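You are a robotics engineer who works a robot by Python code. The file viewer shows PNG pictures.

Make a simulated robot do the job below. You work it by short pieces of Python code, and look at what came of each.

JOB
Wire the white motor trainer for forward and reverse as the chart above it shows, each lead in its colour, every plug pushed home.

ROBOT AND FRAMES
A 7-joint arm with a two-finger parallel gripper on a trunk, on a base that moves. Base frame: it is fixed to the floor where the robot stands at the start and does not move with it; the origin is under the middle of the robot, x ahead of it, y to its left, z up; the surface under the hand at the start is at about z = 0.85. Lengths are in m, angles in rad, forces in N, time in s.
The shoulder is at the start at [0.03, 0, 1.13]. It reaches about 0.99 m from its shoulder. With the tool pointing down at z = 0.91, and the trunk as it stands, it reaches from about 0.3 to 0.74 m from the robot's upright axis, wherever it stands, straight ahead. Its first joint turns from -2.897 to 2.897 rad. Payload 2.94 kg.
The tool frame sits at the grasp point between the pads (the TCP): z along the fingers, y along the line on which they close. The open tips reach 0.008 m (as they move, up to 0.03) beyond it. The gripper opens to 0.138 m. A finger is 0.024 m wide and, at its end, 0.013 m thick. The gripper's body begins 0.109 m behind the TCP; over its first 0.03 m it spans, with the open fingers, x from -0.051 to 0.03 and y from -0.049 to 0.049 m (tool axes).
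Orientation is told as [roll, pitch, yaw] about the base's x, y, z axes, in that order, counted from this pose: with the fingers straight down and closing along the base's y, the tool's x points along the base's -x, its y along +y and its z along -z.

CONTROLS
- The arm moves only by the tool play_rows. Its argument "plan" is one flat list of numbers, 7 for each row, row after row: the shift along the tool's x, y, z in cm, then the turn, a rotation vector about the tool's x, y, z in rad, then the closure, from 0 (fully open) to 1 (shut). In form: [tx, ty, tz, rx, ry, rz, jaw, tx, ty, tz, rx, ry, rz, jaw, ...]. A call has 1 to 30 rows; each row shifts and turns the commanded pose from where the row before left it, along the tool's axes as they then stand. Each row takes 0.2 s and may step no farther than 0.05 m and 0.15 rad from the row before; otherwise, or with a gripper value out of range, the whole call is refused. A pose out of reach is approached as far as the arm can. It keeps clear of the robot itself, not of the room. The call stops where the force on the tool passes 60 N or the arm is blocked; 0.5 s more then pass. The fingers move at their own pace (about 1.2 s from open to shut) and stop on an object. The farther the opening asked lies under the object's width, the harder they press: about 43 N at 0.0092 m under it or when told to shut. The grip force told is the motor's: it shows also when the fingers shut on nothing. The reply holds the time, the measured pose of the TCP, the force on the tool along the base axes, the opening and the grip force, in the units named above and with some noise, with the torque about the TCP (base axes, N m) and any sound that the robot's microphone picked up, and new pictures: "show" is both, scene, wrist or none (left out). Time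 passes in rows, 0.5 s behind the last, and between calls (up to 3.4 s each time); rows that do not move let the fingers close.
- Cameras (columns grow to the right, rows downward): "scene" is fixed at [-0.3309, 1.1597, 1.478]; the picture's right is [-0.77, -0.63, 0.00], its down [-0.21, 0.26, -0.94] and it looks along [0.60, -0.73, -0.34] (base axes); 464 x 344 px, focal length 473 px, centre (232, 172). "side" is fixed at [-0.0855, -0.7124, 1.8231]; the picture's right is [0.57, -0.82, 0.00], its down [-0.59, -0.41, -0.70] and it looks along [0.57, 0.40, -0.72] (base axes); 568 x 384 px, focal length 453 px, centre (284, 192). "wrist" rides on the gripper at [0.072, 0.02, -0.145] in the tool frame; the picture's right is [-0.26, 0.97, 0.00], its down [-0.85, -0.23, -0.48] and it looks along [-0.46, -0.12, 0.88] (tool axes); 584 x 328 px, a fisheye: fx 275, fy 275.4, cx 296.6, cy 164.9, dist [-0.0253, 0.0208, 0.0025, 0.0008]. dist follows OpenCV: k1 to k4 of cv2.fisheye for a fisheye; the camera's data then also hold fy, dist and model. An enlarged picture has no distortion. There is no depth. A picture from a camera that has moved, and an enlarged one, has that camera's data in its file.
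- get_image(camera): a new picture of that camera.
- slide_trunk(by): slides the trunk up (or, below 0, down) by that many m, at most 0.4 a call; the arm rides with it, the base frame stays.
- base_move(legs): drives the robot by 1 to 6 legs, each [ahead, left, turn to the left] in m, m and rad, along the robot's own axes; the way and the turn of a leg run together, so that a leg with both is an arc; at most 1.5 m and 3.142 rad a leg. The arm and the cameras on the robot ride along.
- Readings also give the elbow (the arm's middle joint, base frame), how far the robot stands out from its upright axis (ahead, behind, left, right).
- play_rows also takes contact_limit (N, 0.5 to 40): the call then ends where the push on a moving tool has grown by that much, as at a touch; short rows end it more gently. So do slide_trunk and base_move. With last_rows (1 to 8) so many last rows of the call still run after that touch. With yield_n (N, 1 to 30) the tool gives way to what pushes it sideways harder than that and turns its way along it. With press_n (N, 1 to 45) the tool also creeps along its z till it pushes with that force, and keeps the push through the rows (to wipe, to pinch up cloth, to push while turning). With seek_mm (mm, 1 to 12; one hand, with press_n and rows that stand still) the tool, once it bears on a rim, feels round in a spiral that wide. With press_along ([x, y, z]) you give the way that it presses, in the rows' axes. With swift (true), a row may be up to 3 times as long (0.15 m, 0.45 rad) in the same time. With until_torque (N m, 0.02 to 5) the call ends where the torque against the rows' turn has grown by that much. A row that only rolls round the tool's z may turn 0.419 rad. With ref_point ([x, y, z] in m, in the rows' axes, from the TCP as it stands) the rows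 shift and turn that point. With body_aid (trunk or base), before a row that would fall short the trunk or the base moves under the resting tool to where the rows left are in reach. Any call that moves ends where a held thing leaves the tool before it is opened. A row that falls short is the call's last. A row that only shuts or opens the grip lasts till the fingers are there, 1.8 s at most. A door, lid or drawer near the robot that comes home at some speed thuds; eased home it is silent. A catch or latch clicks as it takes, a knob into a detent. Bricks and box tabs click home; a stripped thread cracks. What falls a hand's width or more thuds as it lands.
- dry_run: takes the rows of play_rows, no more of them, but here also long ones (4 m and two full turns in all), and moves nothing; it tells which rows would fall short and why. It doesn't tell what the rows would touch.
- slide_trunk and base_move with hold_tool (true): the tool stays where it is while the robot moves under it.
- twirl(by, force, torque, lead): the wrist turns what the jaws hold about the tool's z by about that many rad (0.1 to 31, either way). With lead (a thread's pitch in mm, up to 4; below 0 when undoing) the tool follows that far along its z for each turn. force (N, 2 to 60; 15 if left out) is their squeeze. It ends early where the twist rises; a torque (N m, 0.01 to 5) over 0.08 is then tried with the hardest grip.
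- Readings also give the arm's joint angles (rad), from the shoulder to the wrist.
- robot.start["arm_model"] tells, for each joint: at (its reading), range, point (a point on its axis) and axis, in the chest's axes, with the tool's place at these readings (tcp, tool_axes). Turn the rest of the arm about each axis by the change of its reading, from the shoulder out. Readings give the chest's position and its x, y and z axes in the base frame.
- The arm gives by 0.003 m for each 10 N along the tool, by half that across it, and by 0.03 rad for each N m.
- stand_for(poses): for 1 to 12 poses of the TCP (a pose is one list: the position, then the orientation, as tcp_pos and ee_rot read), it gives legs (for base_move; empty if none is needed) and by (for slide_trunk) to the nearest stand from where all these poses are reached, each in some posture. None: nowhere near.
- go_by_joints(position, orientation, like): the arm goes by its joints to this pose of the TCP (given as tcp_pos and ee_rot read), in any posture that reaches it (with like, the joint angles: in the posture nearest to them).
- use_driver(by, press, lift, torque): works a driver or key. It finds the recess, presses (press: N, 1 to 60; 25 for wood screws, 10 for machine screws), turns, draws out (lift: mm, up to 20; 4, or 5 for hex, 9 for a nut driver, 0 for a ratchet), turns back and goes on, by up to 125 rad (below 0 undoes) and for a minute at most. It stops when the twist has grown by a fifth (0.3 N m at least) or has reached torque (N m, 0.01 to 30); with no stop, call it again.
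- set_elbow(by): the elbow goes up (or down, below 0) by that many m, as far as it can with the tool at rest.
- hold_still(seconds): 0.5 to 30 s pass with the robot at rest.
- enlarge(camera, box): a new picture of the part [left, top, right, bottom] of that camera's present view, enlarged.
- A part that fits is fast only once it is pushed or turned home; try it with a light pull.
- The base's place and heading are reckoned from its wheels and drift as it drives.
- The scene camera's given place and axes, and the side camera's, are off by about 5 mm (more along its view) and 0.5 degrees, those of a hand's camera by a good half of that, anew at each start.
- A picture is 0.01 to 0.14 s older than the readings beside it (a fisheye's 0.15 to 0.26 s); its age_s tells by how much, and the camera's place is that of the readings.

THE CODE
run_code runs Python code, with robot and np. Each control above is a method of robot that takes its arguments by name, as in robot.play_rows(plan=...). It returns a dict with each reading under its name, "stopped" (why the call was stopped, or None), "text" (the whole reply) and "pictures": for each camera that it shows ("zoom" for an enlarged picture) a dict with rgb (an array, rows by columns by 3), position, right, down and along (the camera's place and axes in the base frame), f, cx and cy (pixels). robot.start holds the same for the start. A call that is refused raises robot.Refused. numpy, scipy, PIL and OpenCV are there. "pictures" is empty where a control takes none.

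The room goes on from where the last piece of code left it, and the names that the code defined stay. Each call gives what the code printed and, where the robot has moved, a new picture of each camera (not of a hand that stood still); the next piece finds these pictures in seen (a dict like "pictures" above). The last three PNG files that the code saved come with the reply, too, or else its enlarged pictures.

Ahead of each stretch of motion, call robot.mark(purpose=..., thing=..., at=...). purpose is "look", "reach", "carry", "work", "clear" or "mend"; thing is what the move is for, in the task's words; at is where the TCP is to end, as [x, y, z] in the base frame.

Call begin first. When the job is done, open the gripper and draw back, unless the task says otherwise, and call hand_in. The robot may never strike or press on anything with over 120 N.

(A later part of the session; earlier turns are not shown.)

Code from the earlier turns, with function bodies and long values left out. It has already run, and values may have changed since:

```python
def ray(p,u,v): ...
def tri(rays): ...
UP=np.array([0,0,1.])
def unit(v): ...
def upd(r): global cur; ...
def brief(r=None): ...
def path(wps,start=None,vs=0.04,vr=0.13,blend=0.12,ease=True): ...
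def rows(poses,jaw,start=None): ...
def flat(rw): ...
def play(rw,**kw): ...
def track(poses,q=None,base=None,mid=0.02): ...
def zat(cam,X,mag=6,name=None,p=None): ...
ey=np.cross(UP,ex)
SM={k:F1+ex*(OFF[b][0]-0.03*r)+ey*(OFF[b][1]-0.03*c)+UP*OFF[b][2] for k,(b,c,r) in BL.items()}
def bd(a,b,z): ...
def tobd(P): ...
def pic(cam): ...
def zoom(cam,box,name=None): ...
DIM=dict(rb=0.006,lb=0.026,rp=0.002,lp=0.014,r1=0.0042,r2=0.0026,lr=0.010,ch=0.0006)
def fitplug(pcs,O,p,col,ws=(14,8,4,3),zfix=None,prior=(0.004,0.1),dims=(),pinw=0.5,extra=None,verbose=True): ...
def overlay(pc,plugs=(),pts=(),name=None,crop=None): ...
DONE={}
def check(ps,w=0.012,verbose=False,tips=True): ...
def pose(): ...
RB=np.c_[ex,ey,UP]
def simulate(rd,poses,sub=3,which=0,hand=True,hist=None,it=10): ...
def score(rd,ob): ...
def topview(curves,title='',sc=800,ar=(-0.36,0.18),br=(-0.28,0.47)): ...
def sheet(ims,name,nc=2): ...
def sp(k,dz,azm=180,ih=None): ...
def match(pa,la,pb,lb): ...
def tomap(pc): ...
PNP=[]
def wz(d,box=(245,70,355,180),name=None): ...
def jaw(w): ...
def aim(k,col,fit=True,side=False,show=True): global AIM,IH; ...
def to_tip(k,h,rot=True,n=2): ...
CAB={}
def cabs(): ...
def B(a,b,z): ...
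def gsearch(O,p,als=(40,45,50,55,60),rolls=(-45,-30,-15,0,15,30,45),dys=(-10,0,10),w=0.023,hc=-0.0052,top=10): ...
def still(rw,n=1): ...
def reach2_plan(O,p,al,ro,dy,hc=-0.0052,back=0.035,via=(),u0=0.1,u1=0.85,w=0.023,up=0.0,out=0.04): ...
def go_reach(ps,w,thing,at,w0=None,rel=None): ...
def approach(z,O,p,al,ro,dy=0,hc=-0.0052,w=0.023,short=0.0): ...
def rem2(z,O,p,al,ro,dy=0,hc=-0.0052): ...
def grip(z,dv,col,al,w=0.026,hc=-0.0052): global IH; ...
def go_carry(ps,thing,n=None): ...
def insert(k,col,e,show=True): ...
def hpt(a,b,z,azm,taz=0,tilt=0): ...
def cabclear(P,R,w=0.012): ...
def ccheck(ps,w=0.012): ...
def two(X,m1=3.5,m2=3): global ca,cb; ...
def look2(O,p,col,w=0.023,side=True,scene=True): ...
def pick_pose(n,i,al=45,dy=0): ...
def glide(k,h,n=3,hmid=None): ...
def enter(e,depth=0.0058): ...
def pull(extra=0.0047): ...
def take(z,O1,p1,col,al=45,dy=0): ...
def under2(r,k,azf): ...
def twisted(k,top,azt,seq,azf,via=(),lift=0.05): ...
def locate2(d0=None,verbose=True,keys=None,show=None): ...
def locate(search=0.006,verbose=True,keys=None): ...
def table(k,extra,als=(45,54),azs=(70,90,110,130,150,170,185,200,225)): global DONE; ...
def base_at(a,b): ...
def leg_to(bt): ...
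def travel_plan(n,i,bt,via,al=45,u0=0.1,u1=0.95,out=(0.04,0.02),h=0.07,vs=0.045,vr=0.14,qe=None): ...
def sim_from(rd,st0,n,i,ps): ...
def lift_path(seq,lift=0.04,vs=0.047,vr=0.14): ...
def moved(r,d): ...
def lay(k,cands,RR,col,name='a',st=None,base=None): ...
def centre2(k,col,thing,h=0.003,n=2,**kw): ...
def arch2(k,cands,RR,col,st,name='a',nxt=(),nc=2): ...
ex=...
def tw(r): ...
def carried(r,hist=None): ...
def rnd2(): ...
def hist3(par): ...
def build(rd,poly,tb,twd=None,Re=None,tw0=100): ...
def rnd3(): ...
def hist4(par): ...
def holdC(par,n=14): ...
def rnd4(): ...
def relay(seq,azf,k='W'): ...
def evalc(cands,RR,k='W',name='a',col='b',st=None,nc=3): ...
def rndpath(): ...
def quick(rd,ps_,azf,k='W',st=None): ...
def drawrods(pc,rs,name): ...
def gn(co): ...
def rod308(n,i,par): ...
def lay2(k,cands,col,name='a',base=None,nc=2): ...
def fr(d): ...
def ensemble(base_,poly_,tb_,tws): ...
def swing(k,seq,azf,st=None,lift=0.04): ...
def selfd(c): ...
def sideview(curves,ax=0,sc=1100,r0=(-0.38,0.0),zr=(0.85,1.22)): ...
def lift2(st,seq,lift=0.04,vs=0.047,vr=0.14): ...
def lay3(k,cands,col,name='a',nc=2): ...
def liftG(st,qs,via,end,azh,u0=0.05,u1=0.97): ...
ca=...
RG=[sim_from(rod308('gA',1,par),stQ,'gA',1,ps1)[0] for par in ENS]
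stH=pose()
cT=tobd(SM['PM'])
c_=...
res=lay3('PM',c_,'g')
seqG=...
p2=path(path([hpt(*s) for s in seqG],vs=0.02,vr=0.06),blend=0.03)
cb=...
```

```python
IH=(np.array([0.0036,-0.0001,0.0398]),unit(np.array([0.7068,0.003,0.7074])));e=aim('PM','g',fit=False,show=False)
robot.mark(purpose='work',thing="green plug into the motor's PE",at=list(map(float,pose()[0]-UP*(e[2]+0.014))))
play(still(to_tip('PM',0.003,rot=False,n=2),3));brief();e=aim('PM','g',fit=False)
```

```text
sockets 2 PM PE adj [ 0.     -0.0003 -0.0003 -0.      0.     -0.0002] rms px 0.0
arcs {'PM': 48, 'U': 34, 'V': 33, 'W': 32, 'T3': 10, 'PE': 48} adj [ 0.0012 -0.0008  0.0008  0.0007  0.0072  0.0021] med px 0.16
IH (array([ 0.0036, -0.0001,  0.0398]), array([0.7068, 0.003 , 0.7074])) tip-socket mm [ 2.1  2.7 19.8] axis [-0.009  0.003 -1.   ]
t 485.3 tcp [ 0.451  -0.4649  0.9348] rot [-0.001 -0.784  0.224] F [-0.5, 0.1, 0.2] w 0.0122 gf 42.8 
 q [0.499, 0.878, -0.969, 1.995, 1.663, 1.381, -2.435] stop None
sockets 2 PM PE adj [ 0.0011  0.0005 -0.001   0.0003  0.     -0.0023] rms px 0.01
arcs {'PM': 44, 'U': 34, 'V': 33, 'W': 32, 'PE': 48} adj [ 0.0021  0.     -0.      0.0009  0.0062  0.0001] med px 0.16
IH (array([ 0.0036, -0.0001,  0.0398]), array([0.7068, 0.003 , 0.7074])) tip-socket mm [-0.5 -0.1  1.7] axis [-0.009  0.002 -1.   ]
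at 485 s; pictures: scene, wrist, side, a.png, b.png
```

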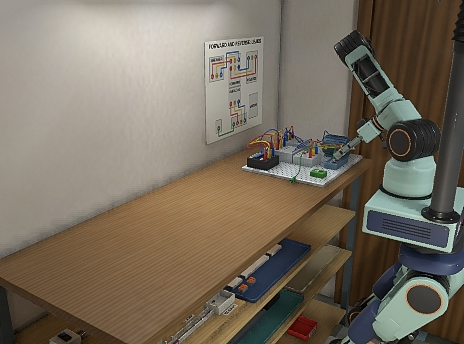

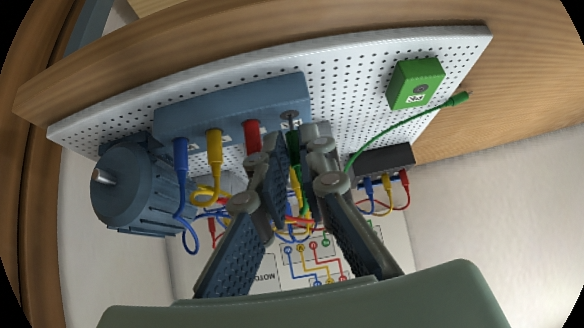

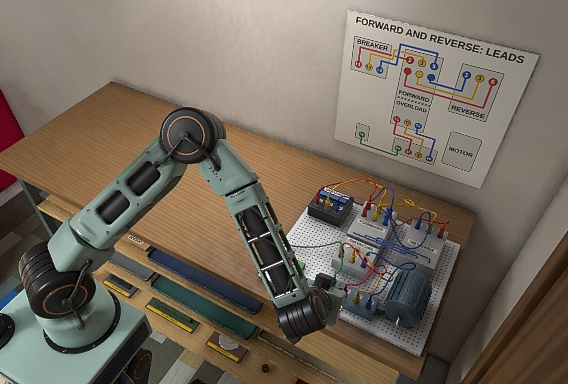

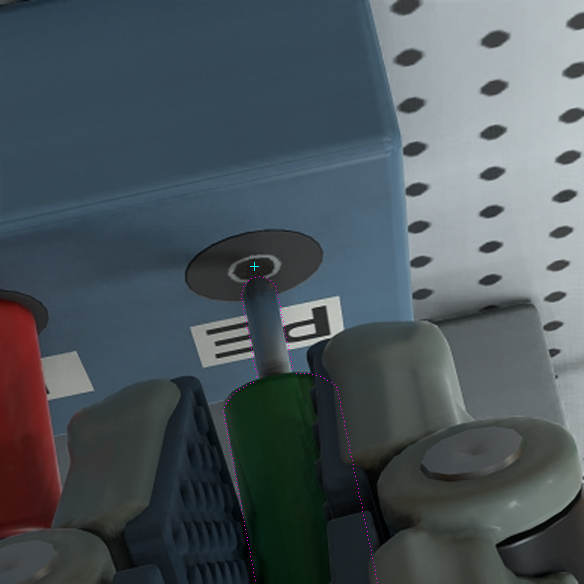

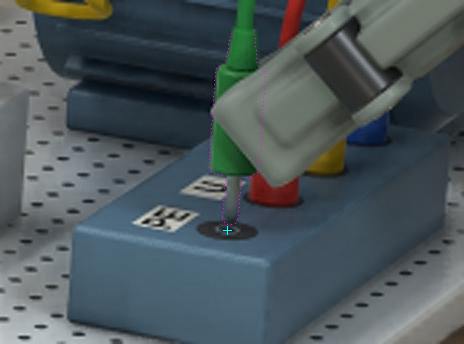

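```python
pull.__defaults__=(0.004,)
ok=insert('PM','g',e)
```

```text
t 486.7 tcp [ 0.4519 -0.4644  0.9298] rot [ 0.001 -0.788  0.226] F [1.3, 1.7, 2.4] w 0.0122 gf 42.5 
 q [0.511, 0.89, -0.955, 1.991, 1.674, 1.382, -2.447] stop None
sockets 2 PM PE adj [ 0.0005 -0.0003 -0.0006  0.0001  0.     -0.0012] rms px 0.0
arcs {'PM': 44, 'U': 33, 'V': 33, 'W': 33, 'PE': 48} adj [ 0.0018 -0.0007  0.0011  0.0007  0.0106  0.0004] med px 0.09
IH (array([ 0.0036, -0.0001,  0.0398]), array([0.7068, 0.003 , 0.7074])) tip-socket mm [ 0.4 -0.2 -3.6] axis [-0.007  0.005 -1.   ]
t 488.5 tcp [ 0.4508 -0.464   0.9187] rot [-0.009 -0.802  0.229] F [-1.7, 1.3, 17.0] w 0.0122 gf 41.6 
 q [0.529, 0.915, -0.929, 1.993, 1.705, 1.384, -2.478] stop None
['heard: snap']
pull 0.0111 [-1.44, 0.33, -4.05] []
sockets 1 PE adj [ 0.0003 -0.0002  0.0004  0.     -0.     -0.0002] rms px 0.0
arcs {'PM': 21, 'U': 29, 'V': 33, 'W': 33, 'T2': 19, 'PE': 48} adj [ 0.0018  0.0007 -0.0002  0.0013  0.0017 -0.0001] med px 0.13
IH (array([ 0.0036, -0.0001,  0.0398]), array([0.7068, 0.003 , 0.7074])) tip-socket mm [  0.4  -0.  -14. ] axis [-0.01   0.003 -1.   ]
HOME
at 489 s; pictures: scene, wrist, side, a.png, b.png
```

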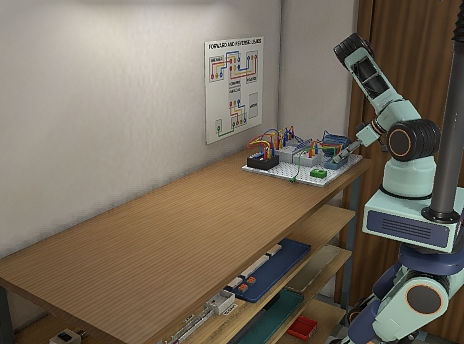

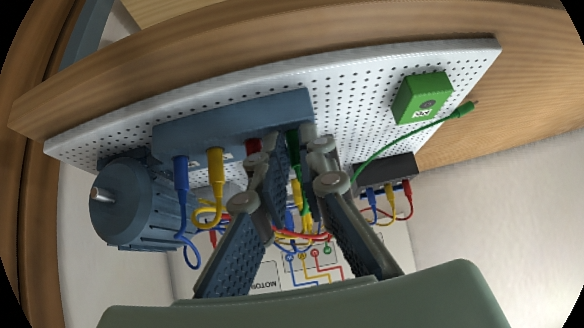

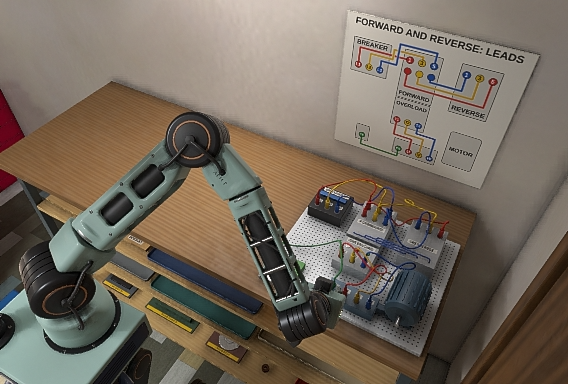

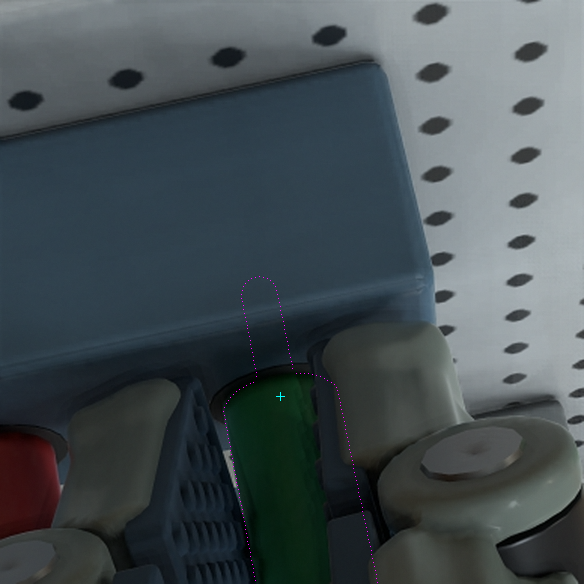

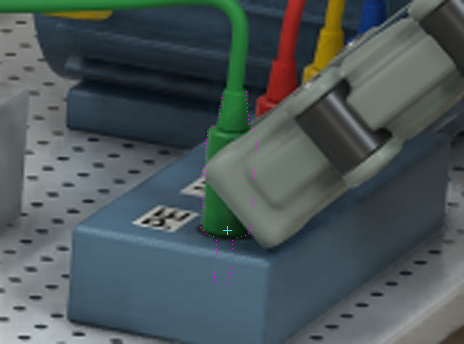

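```python
D0=dict(DONE);d=PNP[-1][1];zw=wz(d,(420,70,500,150),name='c')
ca=zat('scene',bd(-0.2,0.12,0.89),mag=7,name='a');cb=zat('side',bd(-0.2,0.1,0.89),mag=5,name='b')
```

```text
at 489 s; pictures: c.png, a.png, b.png
```

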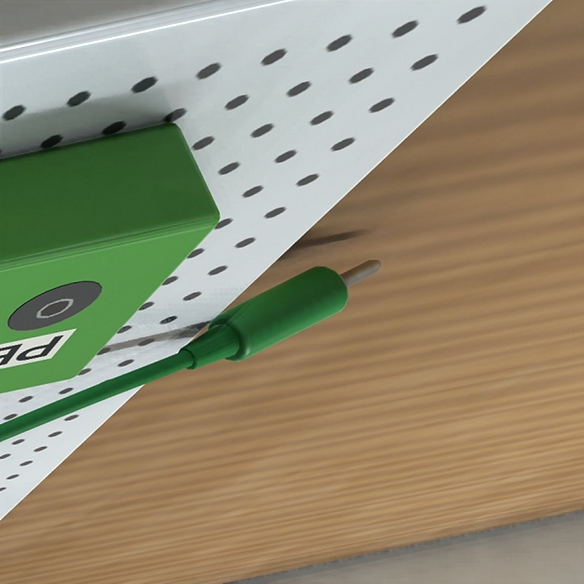

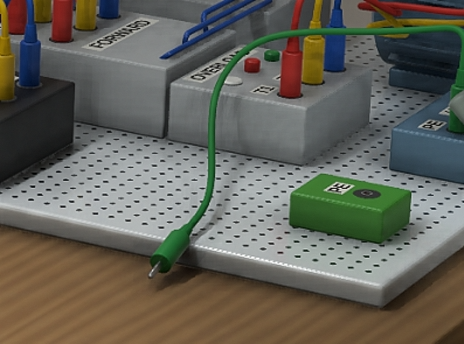

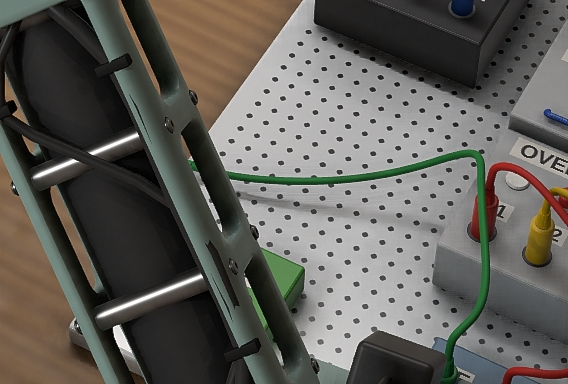

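```python
T_=tri([ray(zw,380,264),ray(ca,151,277)]);B_=tri([ray(zw,188,357),ray(ca,189,228)]);print(T_,B_)
pf=unit(T_[0]-B_[0]);Of,pf=fitplug([zw,ca],T_[0]-pf*DIM['lp'],pf,'g',ws=(8,5,3,2));print(tobd(Of),np.degrees(np.arctan2(pf@ey,pf@ex)),np.degrees(np.arcsin(pf[2])))
overlay(zw,[(Of,pf)],name='a');overlay(zat('scene',Of,mag=16),[(Of,pf)],name='b')
la=[(455,30),(400,31),(340,30),(290,34),(245,48),(220,85),(212,130),(211,175),(205,205),(192,224)]
lb=np.array([(455,340),(480,305),(486,260),(483,200),(480,160),(465,153),(420,165),(370,175),(310,181),(250,179),(225,174)],float)
cG=match(ca,la,cb,lb);print(cG.round(3))
out=gsearch(Of,pf,top=8)
```

```text
(array([ 0.519 , -0.2368,  0.8555]), [8.295570463987769e-05, 8.295570463991272e-05]) (array([ 0.5258, -0.2842,  0.8677]), [0.00027938627932680226, 0.00027938627932658217])
plug [ 0.5218 -0.2491  0.8582] [-0.1196  0.9594 -0.2555] n [151, 46] med 0.52 {}
[-0.1948  0.1928  0.8582] 91.64847911062064 -14.801615054854825
[[-0.264 -0.026  0.944]
 [-0.233 -0.021  0.94 ]
 [-0.203 -0.008  0.939]
 [-0.178  0.004  0.935]
 [-0.159  0.021  0.927]
 [-0.148  0.03   0.906]
 [-0.157  0.056  0.888]
 [-0.175  0.093  0.876]
 [-0.188  0.126  0.871]
 [-0.188  0.141  0.864]]
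(0.012, 45, 0, 0, (0.0403, 'pe', (-0.014, -0.031, -0.025)), (0.0052, 'board'), 0.564)
(0.0115, 45, -15, 0, (0.0323, 'pe', (-0.014, -0.035, -0.034)), (0.0015, 'board'), 0.523)
(0.0115, 45, 15, 0, (0.0473, 'pe', (-0.014, -0.03, -0.011)), (0.0019, 'board'), 0.61)
(0.011, 40, 0, 0, (0.0363, 'pe', (-0.014, -0.033, -0.029)), (0.0052, 'board'), 0.578)
(0.011, 50, 0, 0, (0.0436, 'pe', (-0.014, -0.029, -0.016)), (0.0044, 'board'), 0.551)
(0.0105, 40, -15, 0, (0.0279, 'pe', (-0.014, -0.035, -0.034)), (0.0008, 'board'), 0.541)
(0.0105, 40, 15, 0, (0.0443, 'pe', (-0.014, -0.031, -0.025)), (0.0014, 'board'), 0.619)
(0.0105, 50, -15, 0, (0.0365, 'pe', (-0.014, -0.033, -0.029)), (0.0008, 'board'), 0.505)
at 489 s; pictures: a.png, b.png
```

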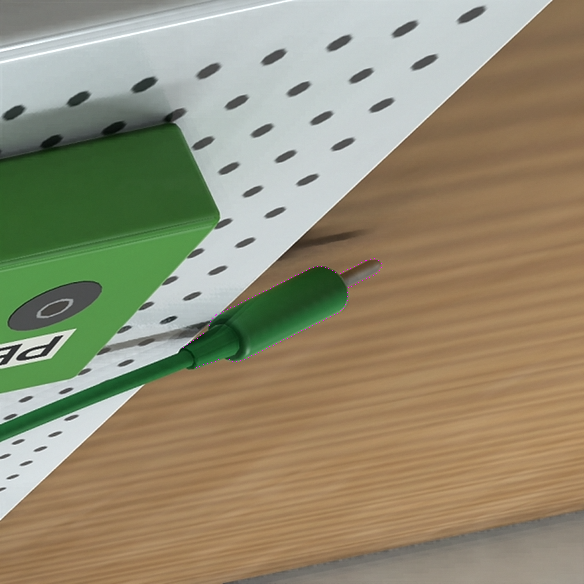

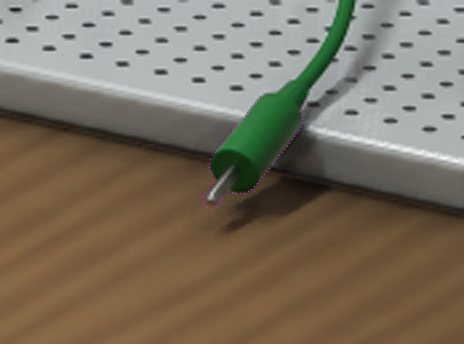

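```python
PMb=tobd(SM['PM'])+[0,0,0.036];polyG=np.r_[[PMb],cG[:-1],[tobd(Of-pf*0.036)]];CAB['g1']=(polyG,'g');print('len',np.linalg.norm(np.diff(polyG,axis=0),axis=1).sum())
ps,Pg,Rg=reach2_plan(Of,pf,45,0,0,via=[(-0.295,0.03,0.985),(-0.23,0.13,0.985)],u0=0.13,u1=0.88);print([cabclear(P,R,0.023)[:2] for P,R in ps]);print(track(ps,mid=0.0)[0][::3].round(2))
t_=robot.dry_run(plan=flat(rows(ps,jaw(0.023))))['text'];print(t_[:200])
```

```text
len 0.31051435648046233
rows 19 ik 0.0 q_end [ 0.07  1.15 -1.11  1.45  1.18  1.72  0.23] max dq 0.16 min clear 0 (0.0136, 'plugU', (-0.012, -0.024, 0.03)) end (0.0267, 'board', (-0.012, -0.012, 0.03))
approach (0.0401, 'pe', (-0.014, -0.031, -0.007))
[(0.005, 'r3'), (0.018, 'g1'), (0.022, 'g1'), (0.018, 'g1'), (0.022, 'g1'), (0.031, 'g1'), (0.043, 'g1'), (0.052, 'g1'), (0.06, 'g1'), (0.069, 'g1'), (0.08, 'g1'), (0.089, 'g1'), (0.096, 'g1'), (0.092, 'g1'), (0.086, 'g1'), (0.078, 'g1'), (0.067, 'g1'), (0.052, 'g1'), (0.036, 'g1'), (0.021, 'g1')]
[[ 0.52  0.87 -0.97  2.    1.64  1.38 -2.45]
 [ 0.47  0.81 -1.03  1.95  1.45  1.46 -2.02]
 [ 0.39  0.81 -1.06  1.87  1.32  1.52 -1.54]
 [ 0.29  0.85 -1.09  1.79  1.24  1.59 -1.07]
 [ 0.18  0.9  -1.12  1.71  1.18  1.65 -0.6 ]
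 [ 0.11  0.99 -1.14  1.57  1.15  1.72 -0.14]
 [ 0.09  1.13 -1.12  1.42  1.17  1.75  0.24]]
every row is in reach
at 489 s; pictures: scene, wrist, side
```

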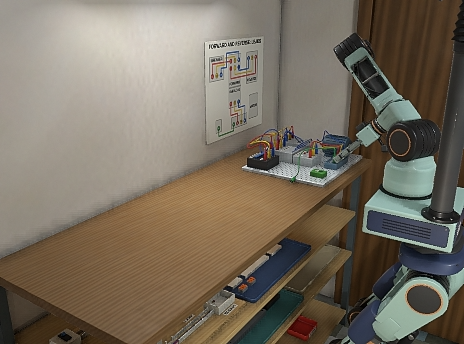

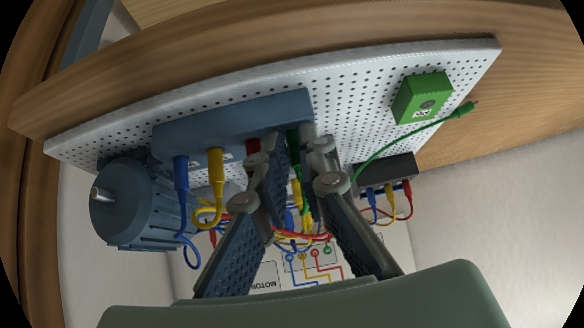

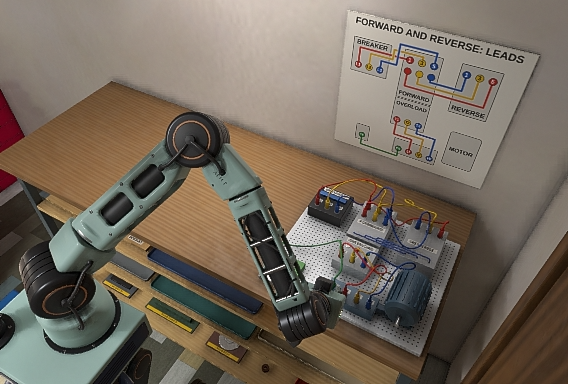

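```python
go_reach(ps,0.023,'free plug of the green lead',Pg,w0=0.018,rel="green plug in the motor's PE")
try:
    z,O1,p1=look2(Of,pf,'g')
except Exception as ex: print('look failed',ex)
```

```text
t 494.8 tcp [ 0.5336 -0.2761  0.9254] rot [ 0.006  0.531 -1.422] F [0.2, 0.3, 1.0] w 0.0235 gf 0.2 
 q [0.094, 1.103, -1.054, 1.457, 1.14, 1.686, 0.248] stop None
no sockets
arcs {'L1': 31, 'L2': 32, 'L3': 32, 'G1': 33, 'F1': 33} adj [ 0.0012 -0.0026  0.0006  0.0005  0.002  -0.0007] med px 0.13
plug [ 0.5213 -0.2496  0.8585] [-0.1376  0.9549 -0.2631] n [176, 39, 35] med 0.34 {}
moved mm [-0.5 -0.5  0.3] az 92.7 el -15.3
at 495 s; pictures: scene, wrist, side, a.png, b.png
```

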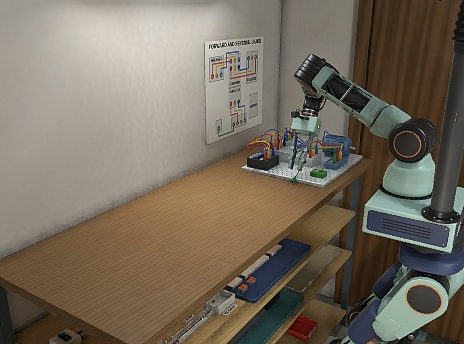

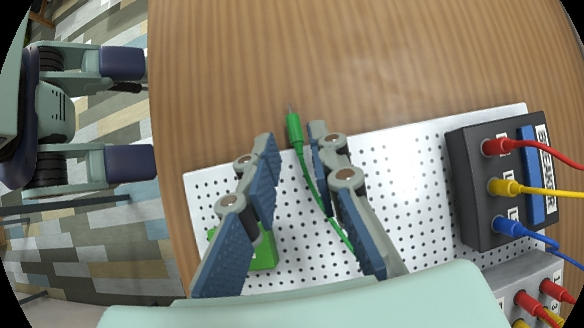

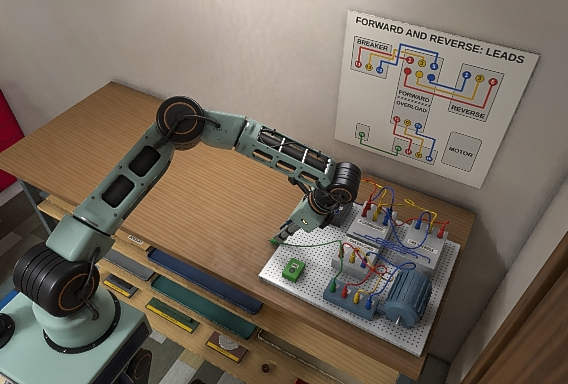

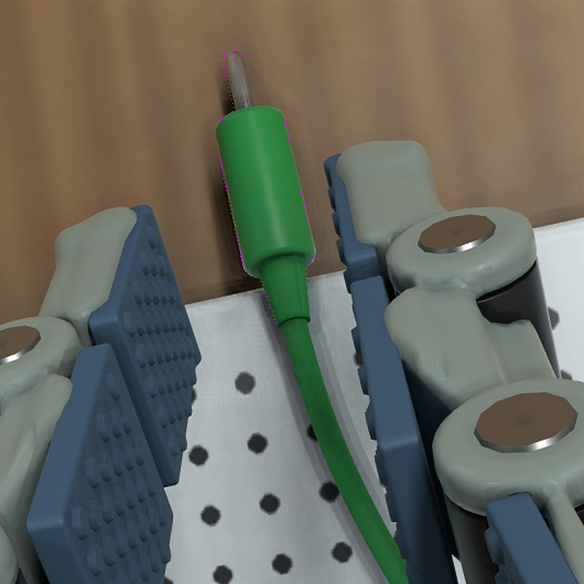

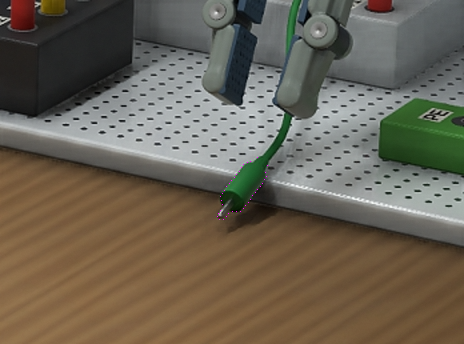

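```python
approach(z,O1,p1,45,0,0,hc=-0.0055,w=0.0235,short=0.001);upd(robot.hold_still(seconds=0.5))
z,O1,p1=look2(O1,p1,'g',w=0.0235);dv=rem2(z,O1,p1,45,0,0,hc=-0.0055)
if np.linalg.norm(dv)<0.004: grip(z,dv,'g',45,w=0.0235,hc=-0.0055)
```

```text
t 495.9 tcp [ 0.5298 -0.2606  0.8918] rot [ 0.004  0.52  -1.405] F [-0.4, 0.5, -0.5] w 0.0235 gf 0.0 
 q [0.051, 1.14, -1.037, 1.515, 1.173, 1.621, 0.209] stop None
no sockets
arcs {'L1': 32, 'L2': 33, 'L3': 32} adj [ 0.0025 -0.001  -0.0006  0.0002  0.0001 -0.0008] med px 0.08
plug [ 0.5213 -0.2495  0.8584] [-0.1322  0.9536 -0.2706] n [202, 11, 31] med 0.21 {}
moved mm [-0.   0.1 -0.1] az 92.4 el -15.7
remaining mm [ 0.5 -0.   0.7] in tool [ 0.3  0.5 -0.6] rot [-0.008  0.002 -0.003]
t 497.2 tcp [ 0.5297 -0.2609  0.892 ] rot [ 0.005  0.516 -1.401] F [-0.7, -0.3, 0.1] w 0.0116 gf 42.9 
 q [0.051, 1.14, -1.037, 1.513, 1.171, 1.623, 0.206] stop None
plug [ 0.5182 -0.2487  0.8587] [-0.1392  0.9545 -0.2637] n [113] med 0.01 {}
IH (array([ 0.0058, -0.0002,  0.0396]), array([0.7069, 0.0019, 0.7073])) nominal (array([0.006 , 0.    , 0.0397]), array([0.7071, 0.    , 0.7071]))
at 497 s; pictures: scene, wrist, side, b.png, a.png
```

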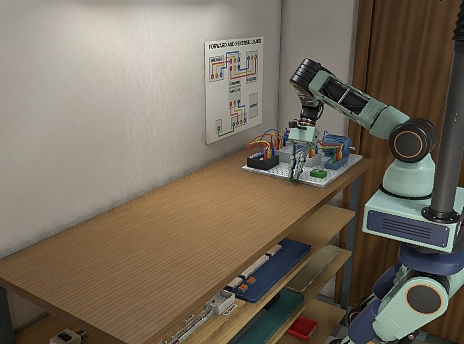

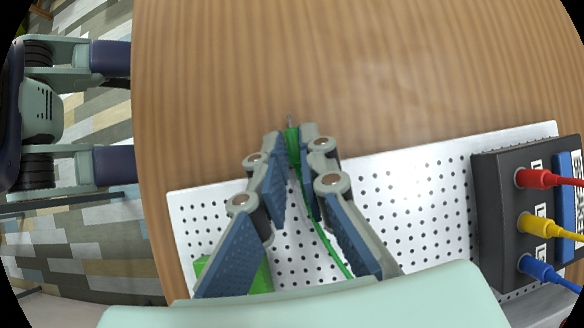

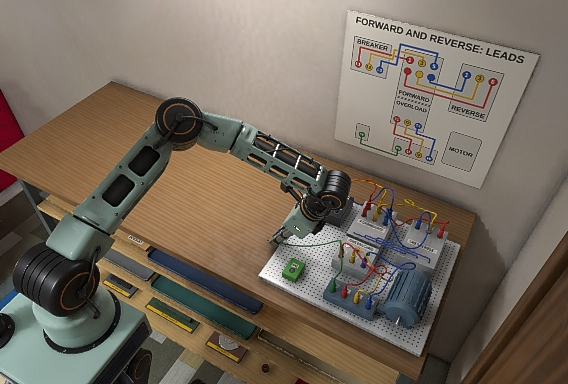

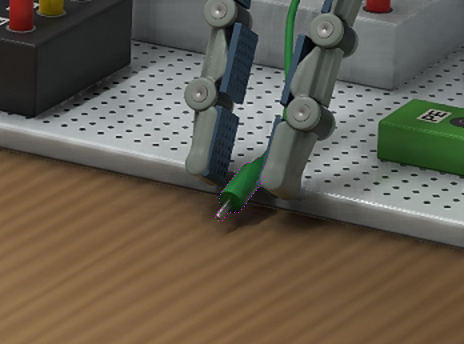

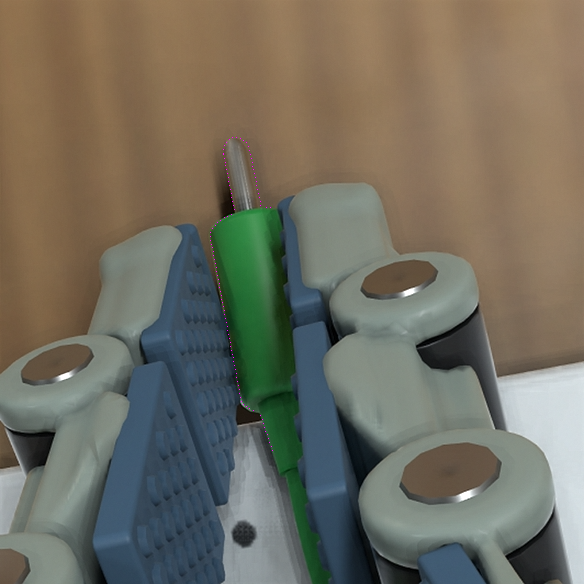

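```python
CAB.pop('g1');baseG=res[2][1][1].copy();baseG.dt=0.2;baseG.x0=PMb.copy();EG=ensemble(baseG,polyG,RB.T@pf,(0,100,40,150,0,60,-40,150,100));print([round(score(r,polyG[1:]),3) for r in EG])
CN={'A75':([(-0.215,0.165,0.97,85,272,35),(-0.255,0.11,0.985,77)],75),
'B65':([(-0.215,0.165,0.97,82,272,35),(-0.255,0.11,0.985,68)],65),
'C75':([(-0.21,0.16,1.0,85,272,35),(-0.245,0.10,1.03,77)],75)}
cands=[(swing('PE',*v),v[1],k) for k,v in CN.items()]
ims=[]
for ps_,azf,title in cands:
    check(ps_[2:]);rs=[]
    for rd in EG:
        r=rd.copy();simulate(r,[pose()]+ps_+[sp('PE',0,azf)]*3,sub=2,it=6,which=1);simulate(r,[sp('PE',0,azf)]*6,sub=1,it=6,which=1,hand=False);rs.append(r)
    print(title,[round(float(r.nodes()[:,2].max()),3) for r in rs]);ims.append(topview(cabs()+[(r.nodes(),'g',2) for r in rs],title,sc=1100,ar=(-0.38,-0.02),br=(-0.15,0.25)))
sheet(ims,'a',3)
```

```text
[np.float64(0.002), np.float64(0.002), np.float64(0.002), np.float64(0.002), np.float64(0.005), np.float64(0.002), np.float64(0.002), np.float64(0.005), np.float64(0.005)]
rows 12 ik 0.0 q_end [-0.79  1.5  -1.54  2.01  0.95  0.92  0.86] max dq 0.11 min clear 11 (0.0307, 'pe', (0.012, 0.019, 0.03)) end (0.0307, 'pe', (0.012, 0.019, 0.03))
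A75 [1.006, 0.948, 0.992, 0.95, 0.989, 0.962, 0.945, 1.014, 1.035]
rows 12 ik 0.0 q_end [-0.71  1.54 -1.56  1.88  0.89  1.09  1.05] max dq 0.11 min clear 11 (0.0307, 'pe', (0.012, 0.019, 0.03)) end (0.0307, 'pe', (0.012, 0.019, 0.03))
B65 [1.004, 0.949, 0.989, 0.949, 0.986, 0.959, 0.945, 1.015, 1.036]
rows 13 ik 0.0 q_end [-0.79  1.49 -1.53  2.01  0.95  0.91  0.86] max dq 0.11 min clear 12 (0.0307, 'pe', (0.012, 0.019, 0.03)) end (0.0307, 'pe', (0.012, 0.019, 0.03))
C75 [1.02, 0.999, 1.007, 0.963, 1.005, 0.987, 0.948, 1.027, 1.041]
at 497 s; pictures: a.png
```

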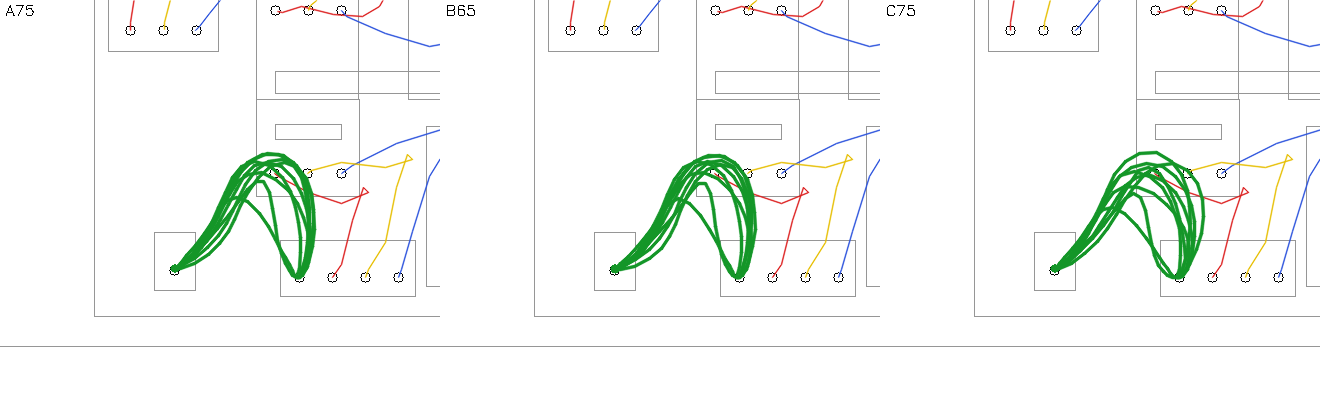

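```python
ps=swing('PE',[(-0.215,0.165,0.97,86,272,35),(-0.255,0.11,0.985,81)],80);check(ps[2:])
if go_carry(ps,'green plug to the PE block'):
    upd(robot.hold_still(seconds=0.5));e=aim('PE','g',fit=False);overlay(zat('side',SM['PE']+UP*0.02,mag=16),[(AIM[1],AIM[2])],[SM['PE']],name='c')
```

```text
rows 12 ik 0.0 q_end [-0.82  1.46 -1.52  2.08  1.    0.83  0.75] max dq 0.11 min clear 11 (0.0307, 'pe', (0.012, 0.019, 0.03)) end (0.0307, 'pe', (0.012, 0.019, 0.03))
t 500.7 tcp [ 0.4692 -0.3211  0.9457] rot [-0.002 -0.785 -1.623] F [0.1, 0.0, -1.0] w 0.0116 gf 42.9 
 q [-0.829, 1.468, -1.531, 2.086, 1.005, 0.838, 0.735] stop None
sockets 1 PE adj [ 0.0021 -0.0003 -0.0003  0.     -0.      0.0009] rms px 0.0
arcs {'PE': 24, 'T1': 33, 'T2': 14, 'T3': 14, 'L2': 33, 'L3': 33, 'G1': 33, 'F1': 17} adj [ 0.0021  0.0002 -0.0001 -0.0002  0.0011  0.0019] med px 0.13
IH (array([ 0.0058, -0.0002,  0.0396]), array([0.7069, 0.0019, 0.7073])) tip-socket mm [ 0.8  1.9 16.4] axis [ 0.001  0.002 -1.   ]
at 501 s; pictures: scene, wrist, side, a.png, b.png, c.png
```

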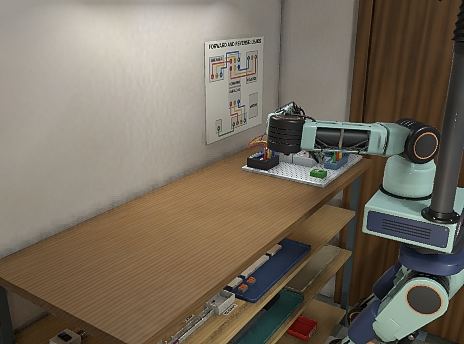

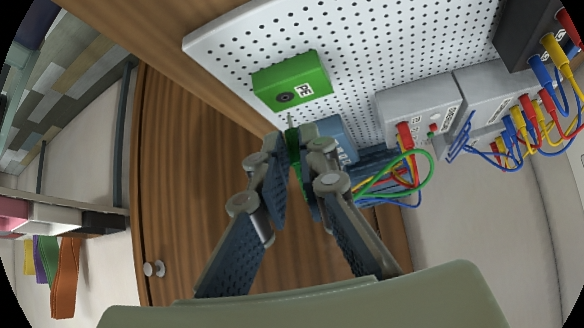

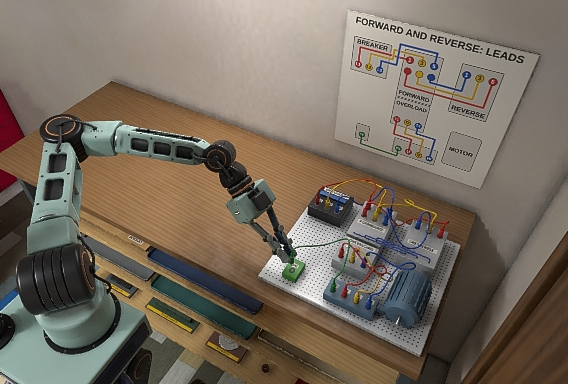

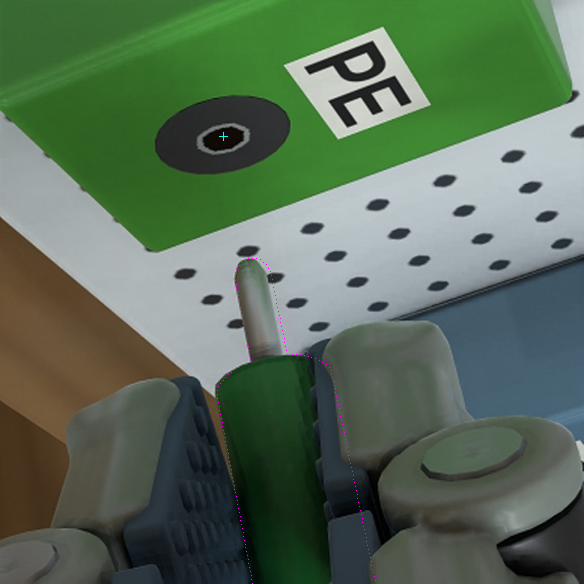

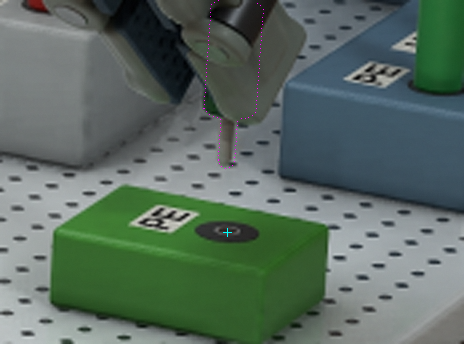

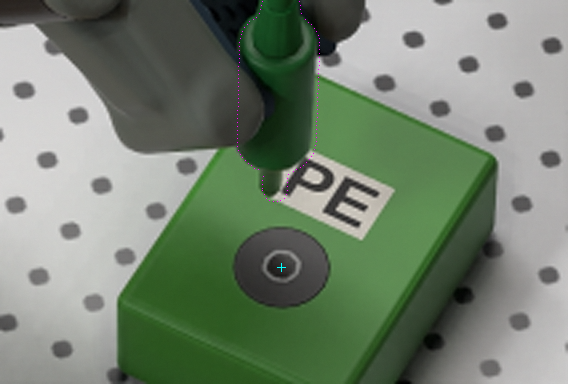

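```python
IH=(np.array([0.0060,-0.0003,0.0391]),unit(np.array([0.7069,-0.006,0.7073])));e=aim('PE','g',fit=False,show=False)
robot.mark(purpose='work',thing='green plug into the PE block',at=list(map(float,pose()[0]-UP*(e[2]+0.014))))
play(still(to_tip('PE',0.003,rot=False,n=2),3));brief();e=aim('PE','g',fit=False);overlay(zat('side',SM['PE']+UP*0.015,mag=20),[(AIM[1],AIM[2])],[SM['PE']],name='c')
```

```text
sockets 1 PE adj [ 0.0021 -0.0003 -0.0003  0.     -0.      0.0009] rms px 0.0
arcs {'PE': 23, 'T1': 33, 'T2': 14, 'T3': 14, 'L2': 33, 'L3': 33, 'G1': 33, 'F1': 17} adj [ 0.0021  0.0002 -0.0001 -0.0002  0.001   0.0021] med px 0.13
IH (array([ 0.006 , -0.0003,  0.0391]), array([ 0.7069, -0.006 ,  0.7073])) tip-socket mm [ 0.6  2.4 16.6] axis [-0.006  0.004 -1.   ]
t 502.2 tcp [ 0.4696 -0.3233  0.9303] rot [-0.002 -0.785 -1.623] F [0.4, -0.1, 0.6] w 0.0116 gf 43.1 
 q [-0.819, 1.478, -1.499, 2.082, 1.025, 0.817, 0.742] stop None
sockets 1 PE adj [ 0.0025 -0.0006  0.0001 -0.     -0.      0.001 ] rms px 0.0
arcs {'PE': 25, 'T1': 33, 'T2': 14, 'T3': 14, 'L2': 28, 'L3': 29, 'G1': 33, 'G3': 33, 'F1': 18} adj [ 0.0022 -0.0006 -0.0003 -0.0015 -0.001   0.002 ] med px 0.13
IH (array([ 0.006 , -0.0003,  0.0391]), array([ 0.7069, -0.006 ,  0.7073])) tip-socket mm [ 1.1 -0.3  2.7] axis [-0.006  0.003 -1.   ]
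at 502 s; pictures: scene, wrist, side, a.png, b.png, c.png
```

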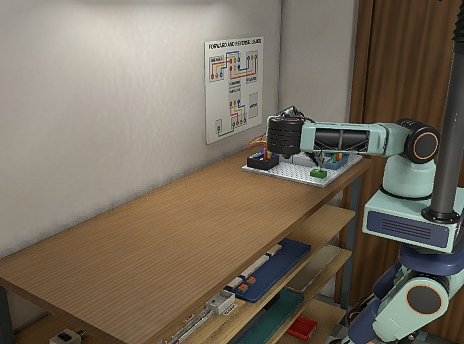

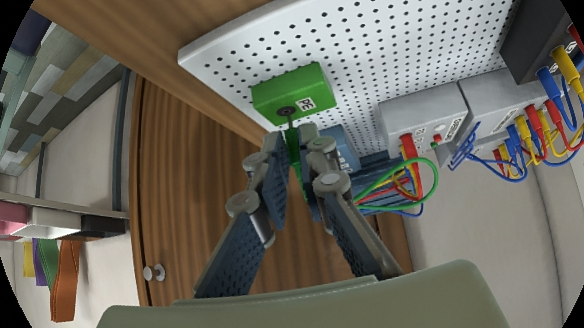

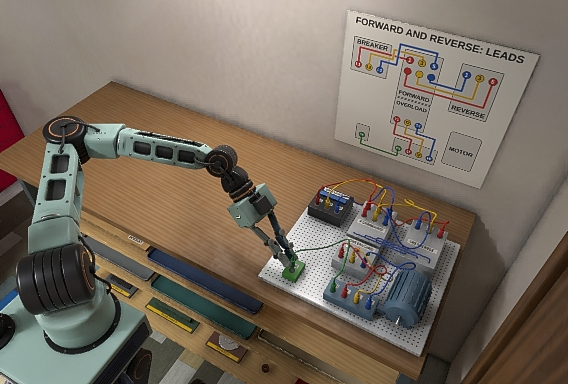

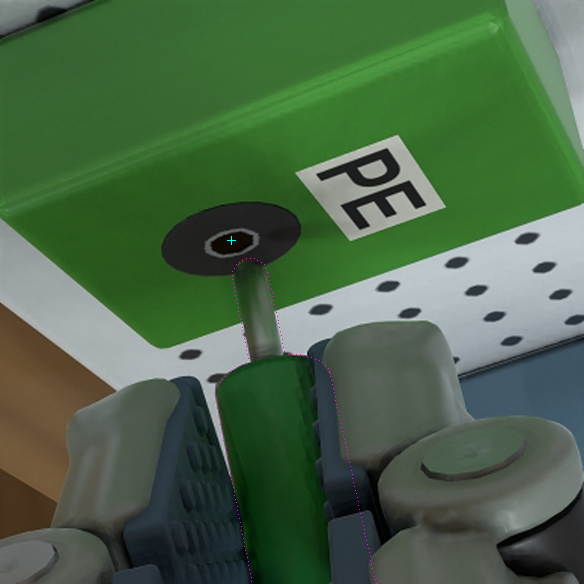

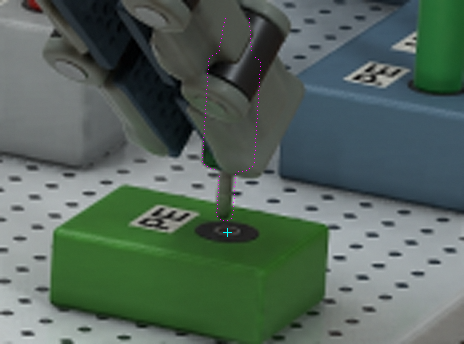

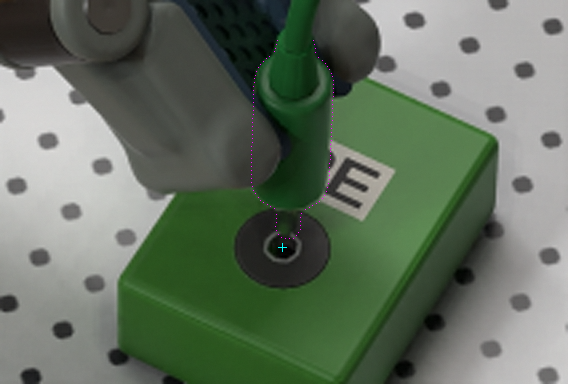

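```python
ok=insert('PE','g',e)
```

```text
t 503.9 tcp [ 0.4697 -0.3231  0.9245] rot [-0.002 -0.787 -1.623] F [-0.1, 0.5, 3.5] w 0.0116 gf 43.2 
 q [-0.819, 1.489, -1.482, 2.084, 1.035, 0.803, 0.749] stop None
sockets 1 PE adj [ 0.002   0.     -0.0008  0.     -0.      0.0008] rms px 0.0
arcs {'PE': 22, 'T1': 33, 'T2': 14, 'T3': 14, 'L2': 23, 'L3': 28, 'G1': 34, 'G3': 33, 'F1': 17} adj [ 0.0022  0.0014 -0.0002 -0.0009 -0.0021  0.0002] med px 0.16
IH (array([ 0.006 , -0.0003,  0.0391]), array([ 0.7069, -0.006 ,  0.7073])) tip-socket mm [-0.2 -0.4 -4.8] axis [-0.006 -0.001 -1.   ]
t 505.7 tcp [ 0.4696 -0.3227  0.9138] rot [ 0.004 -0.798 -1.627] F [-0.5, -0.2, 16.1] w 0.0116 gf 43.0 
 q [-0.822, 1.506, -1.457, 2.082, 1.045, 0.785, 0.768] stop None
['heard: snap']
pull 0.0108 [0.24, -0.93, -6.57] []
no sockets
arcs {'PE': 9, 'T1': 34, 'T2': 14, 'T3': 14, 'V': 8, 'L3': 21, 'G1': 33, 'G3': 33, 'F1': 17} adj [ 0.0016  0.0013 -0.0009  0.0006 -0.002   0.001 ] med px 0.19
IH (array([ 0.006 , -0.0003,  0.0391]), array([ 0.7069, -0.006 ,  0.7073])) tip-socket mm [ -0.2  -0.2 -14.2] axis [-0.006  0.008 -1.   ]
HOME
at 507 s; pictures: scene, wrist, side, a.png, b.png
```

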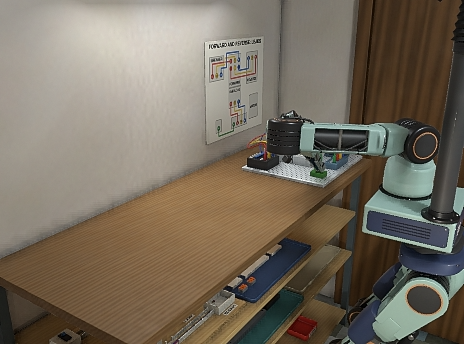

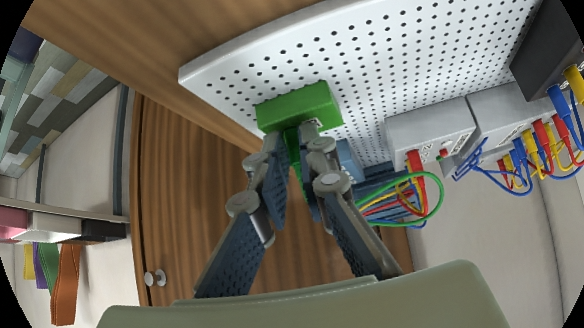

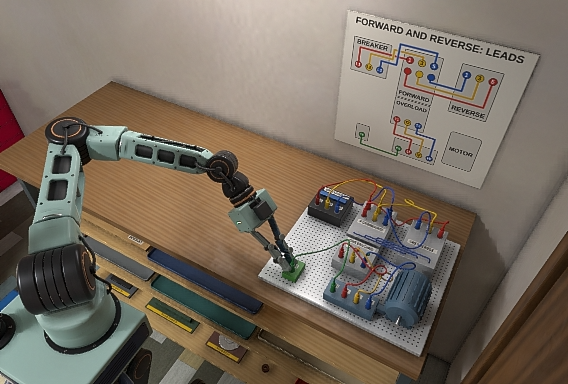

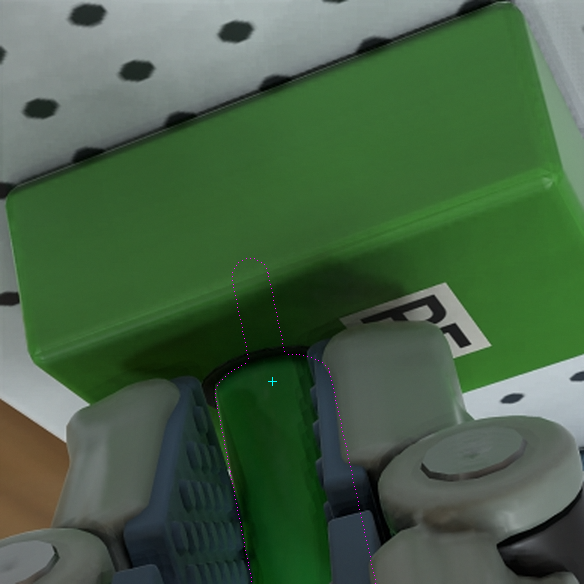

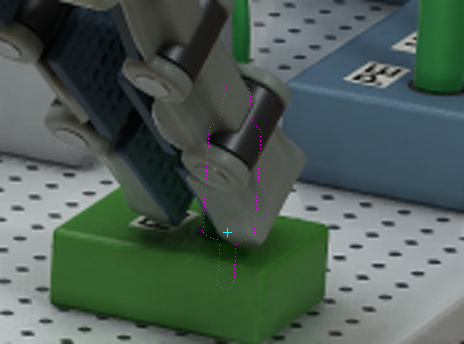

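```python
st=pose();end=(B(-0.25,0.25,1.16),st[1]);ps=path([(st[0]-st[1][:,2]*0.05+UP*0.006,st[1]),end],blend=0.1);check(ps[1:],0.06)
j=np.r_[[jaw(0.024)]*2,np.linspace(jaw(0.04),0,len(ps)-2)];rw=rows(ps,j,st);t_=robot.dry_run(plan=flat(rw))['text'];print(t_[:200])
if 'every row' in t_:
    robot.mark(purpose='clear',thing='green plug in the PE block',at=list(map(float,end[0])))
    play([[0,0,0,0,0,0,jaw(0.024)]]);play(still(rw,3));brief()
    cb=zat('side',bd(-0.12,-0.03,0.92),mag=2.4,name='a');ca=zat('scene',bd(-0.13,-0.03,0.92),mag=3.8,name='b');zoom('side',(330,5,545,195),'c')
```

```text
rows 8 ik 0.0 q_end [-1.08  1.3  -1.98  1.83  0.59  1.37  0.87] max dq 0.07 min clear 0 (0.038, 'plugPE', (-0.012, 0.03, 0.03)) end (0.2543, 'plugPE', (0.012, 0.03, 0.03))
every row is in reach
t 510.3 tcp [ 0.4689 -0.1839  1.1621] rot [ 0.    -0.792 -1.625] F [0.2, 0.0, 0.0] w 0.1377 gf 0.1 
 q [-1.079, 1.311, -1.972, 1.833, 0.59, 1.361, 0.88] stop None
at 510 s; pictures: scene, wrist, side, a.png, b.png, c.png
```

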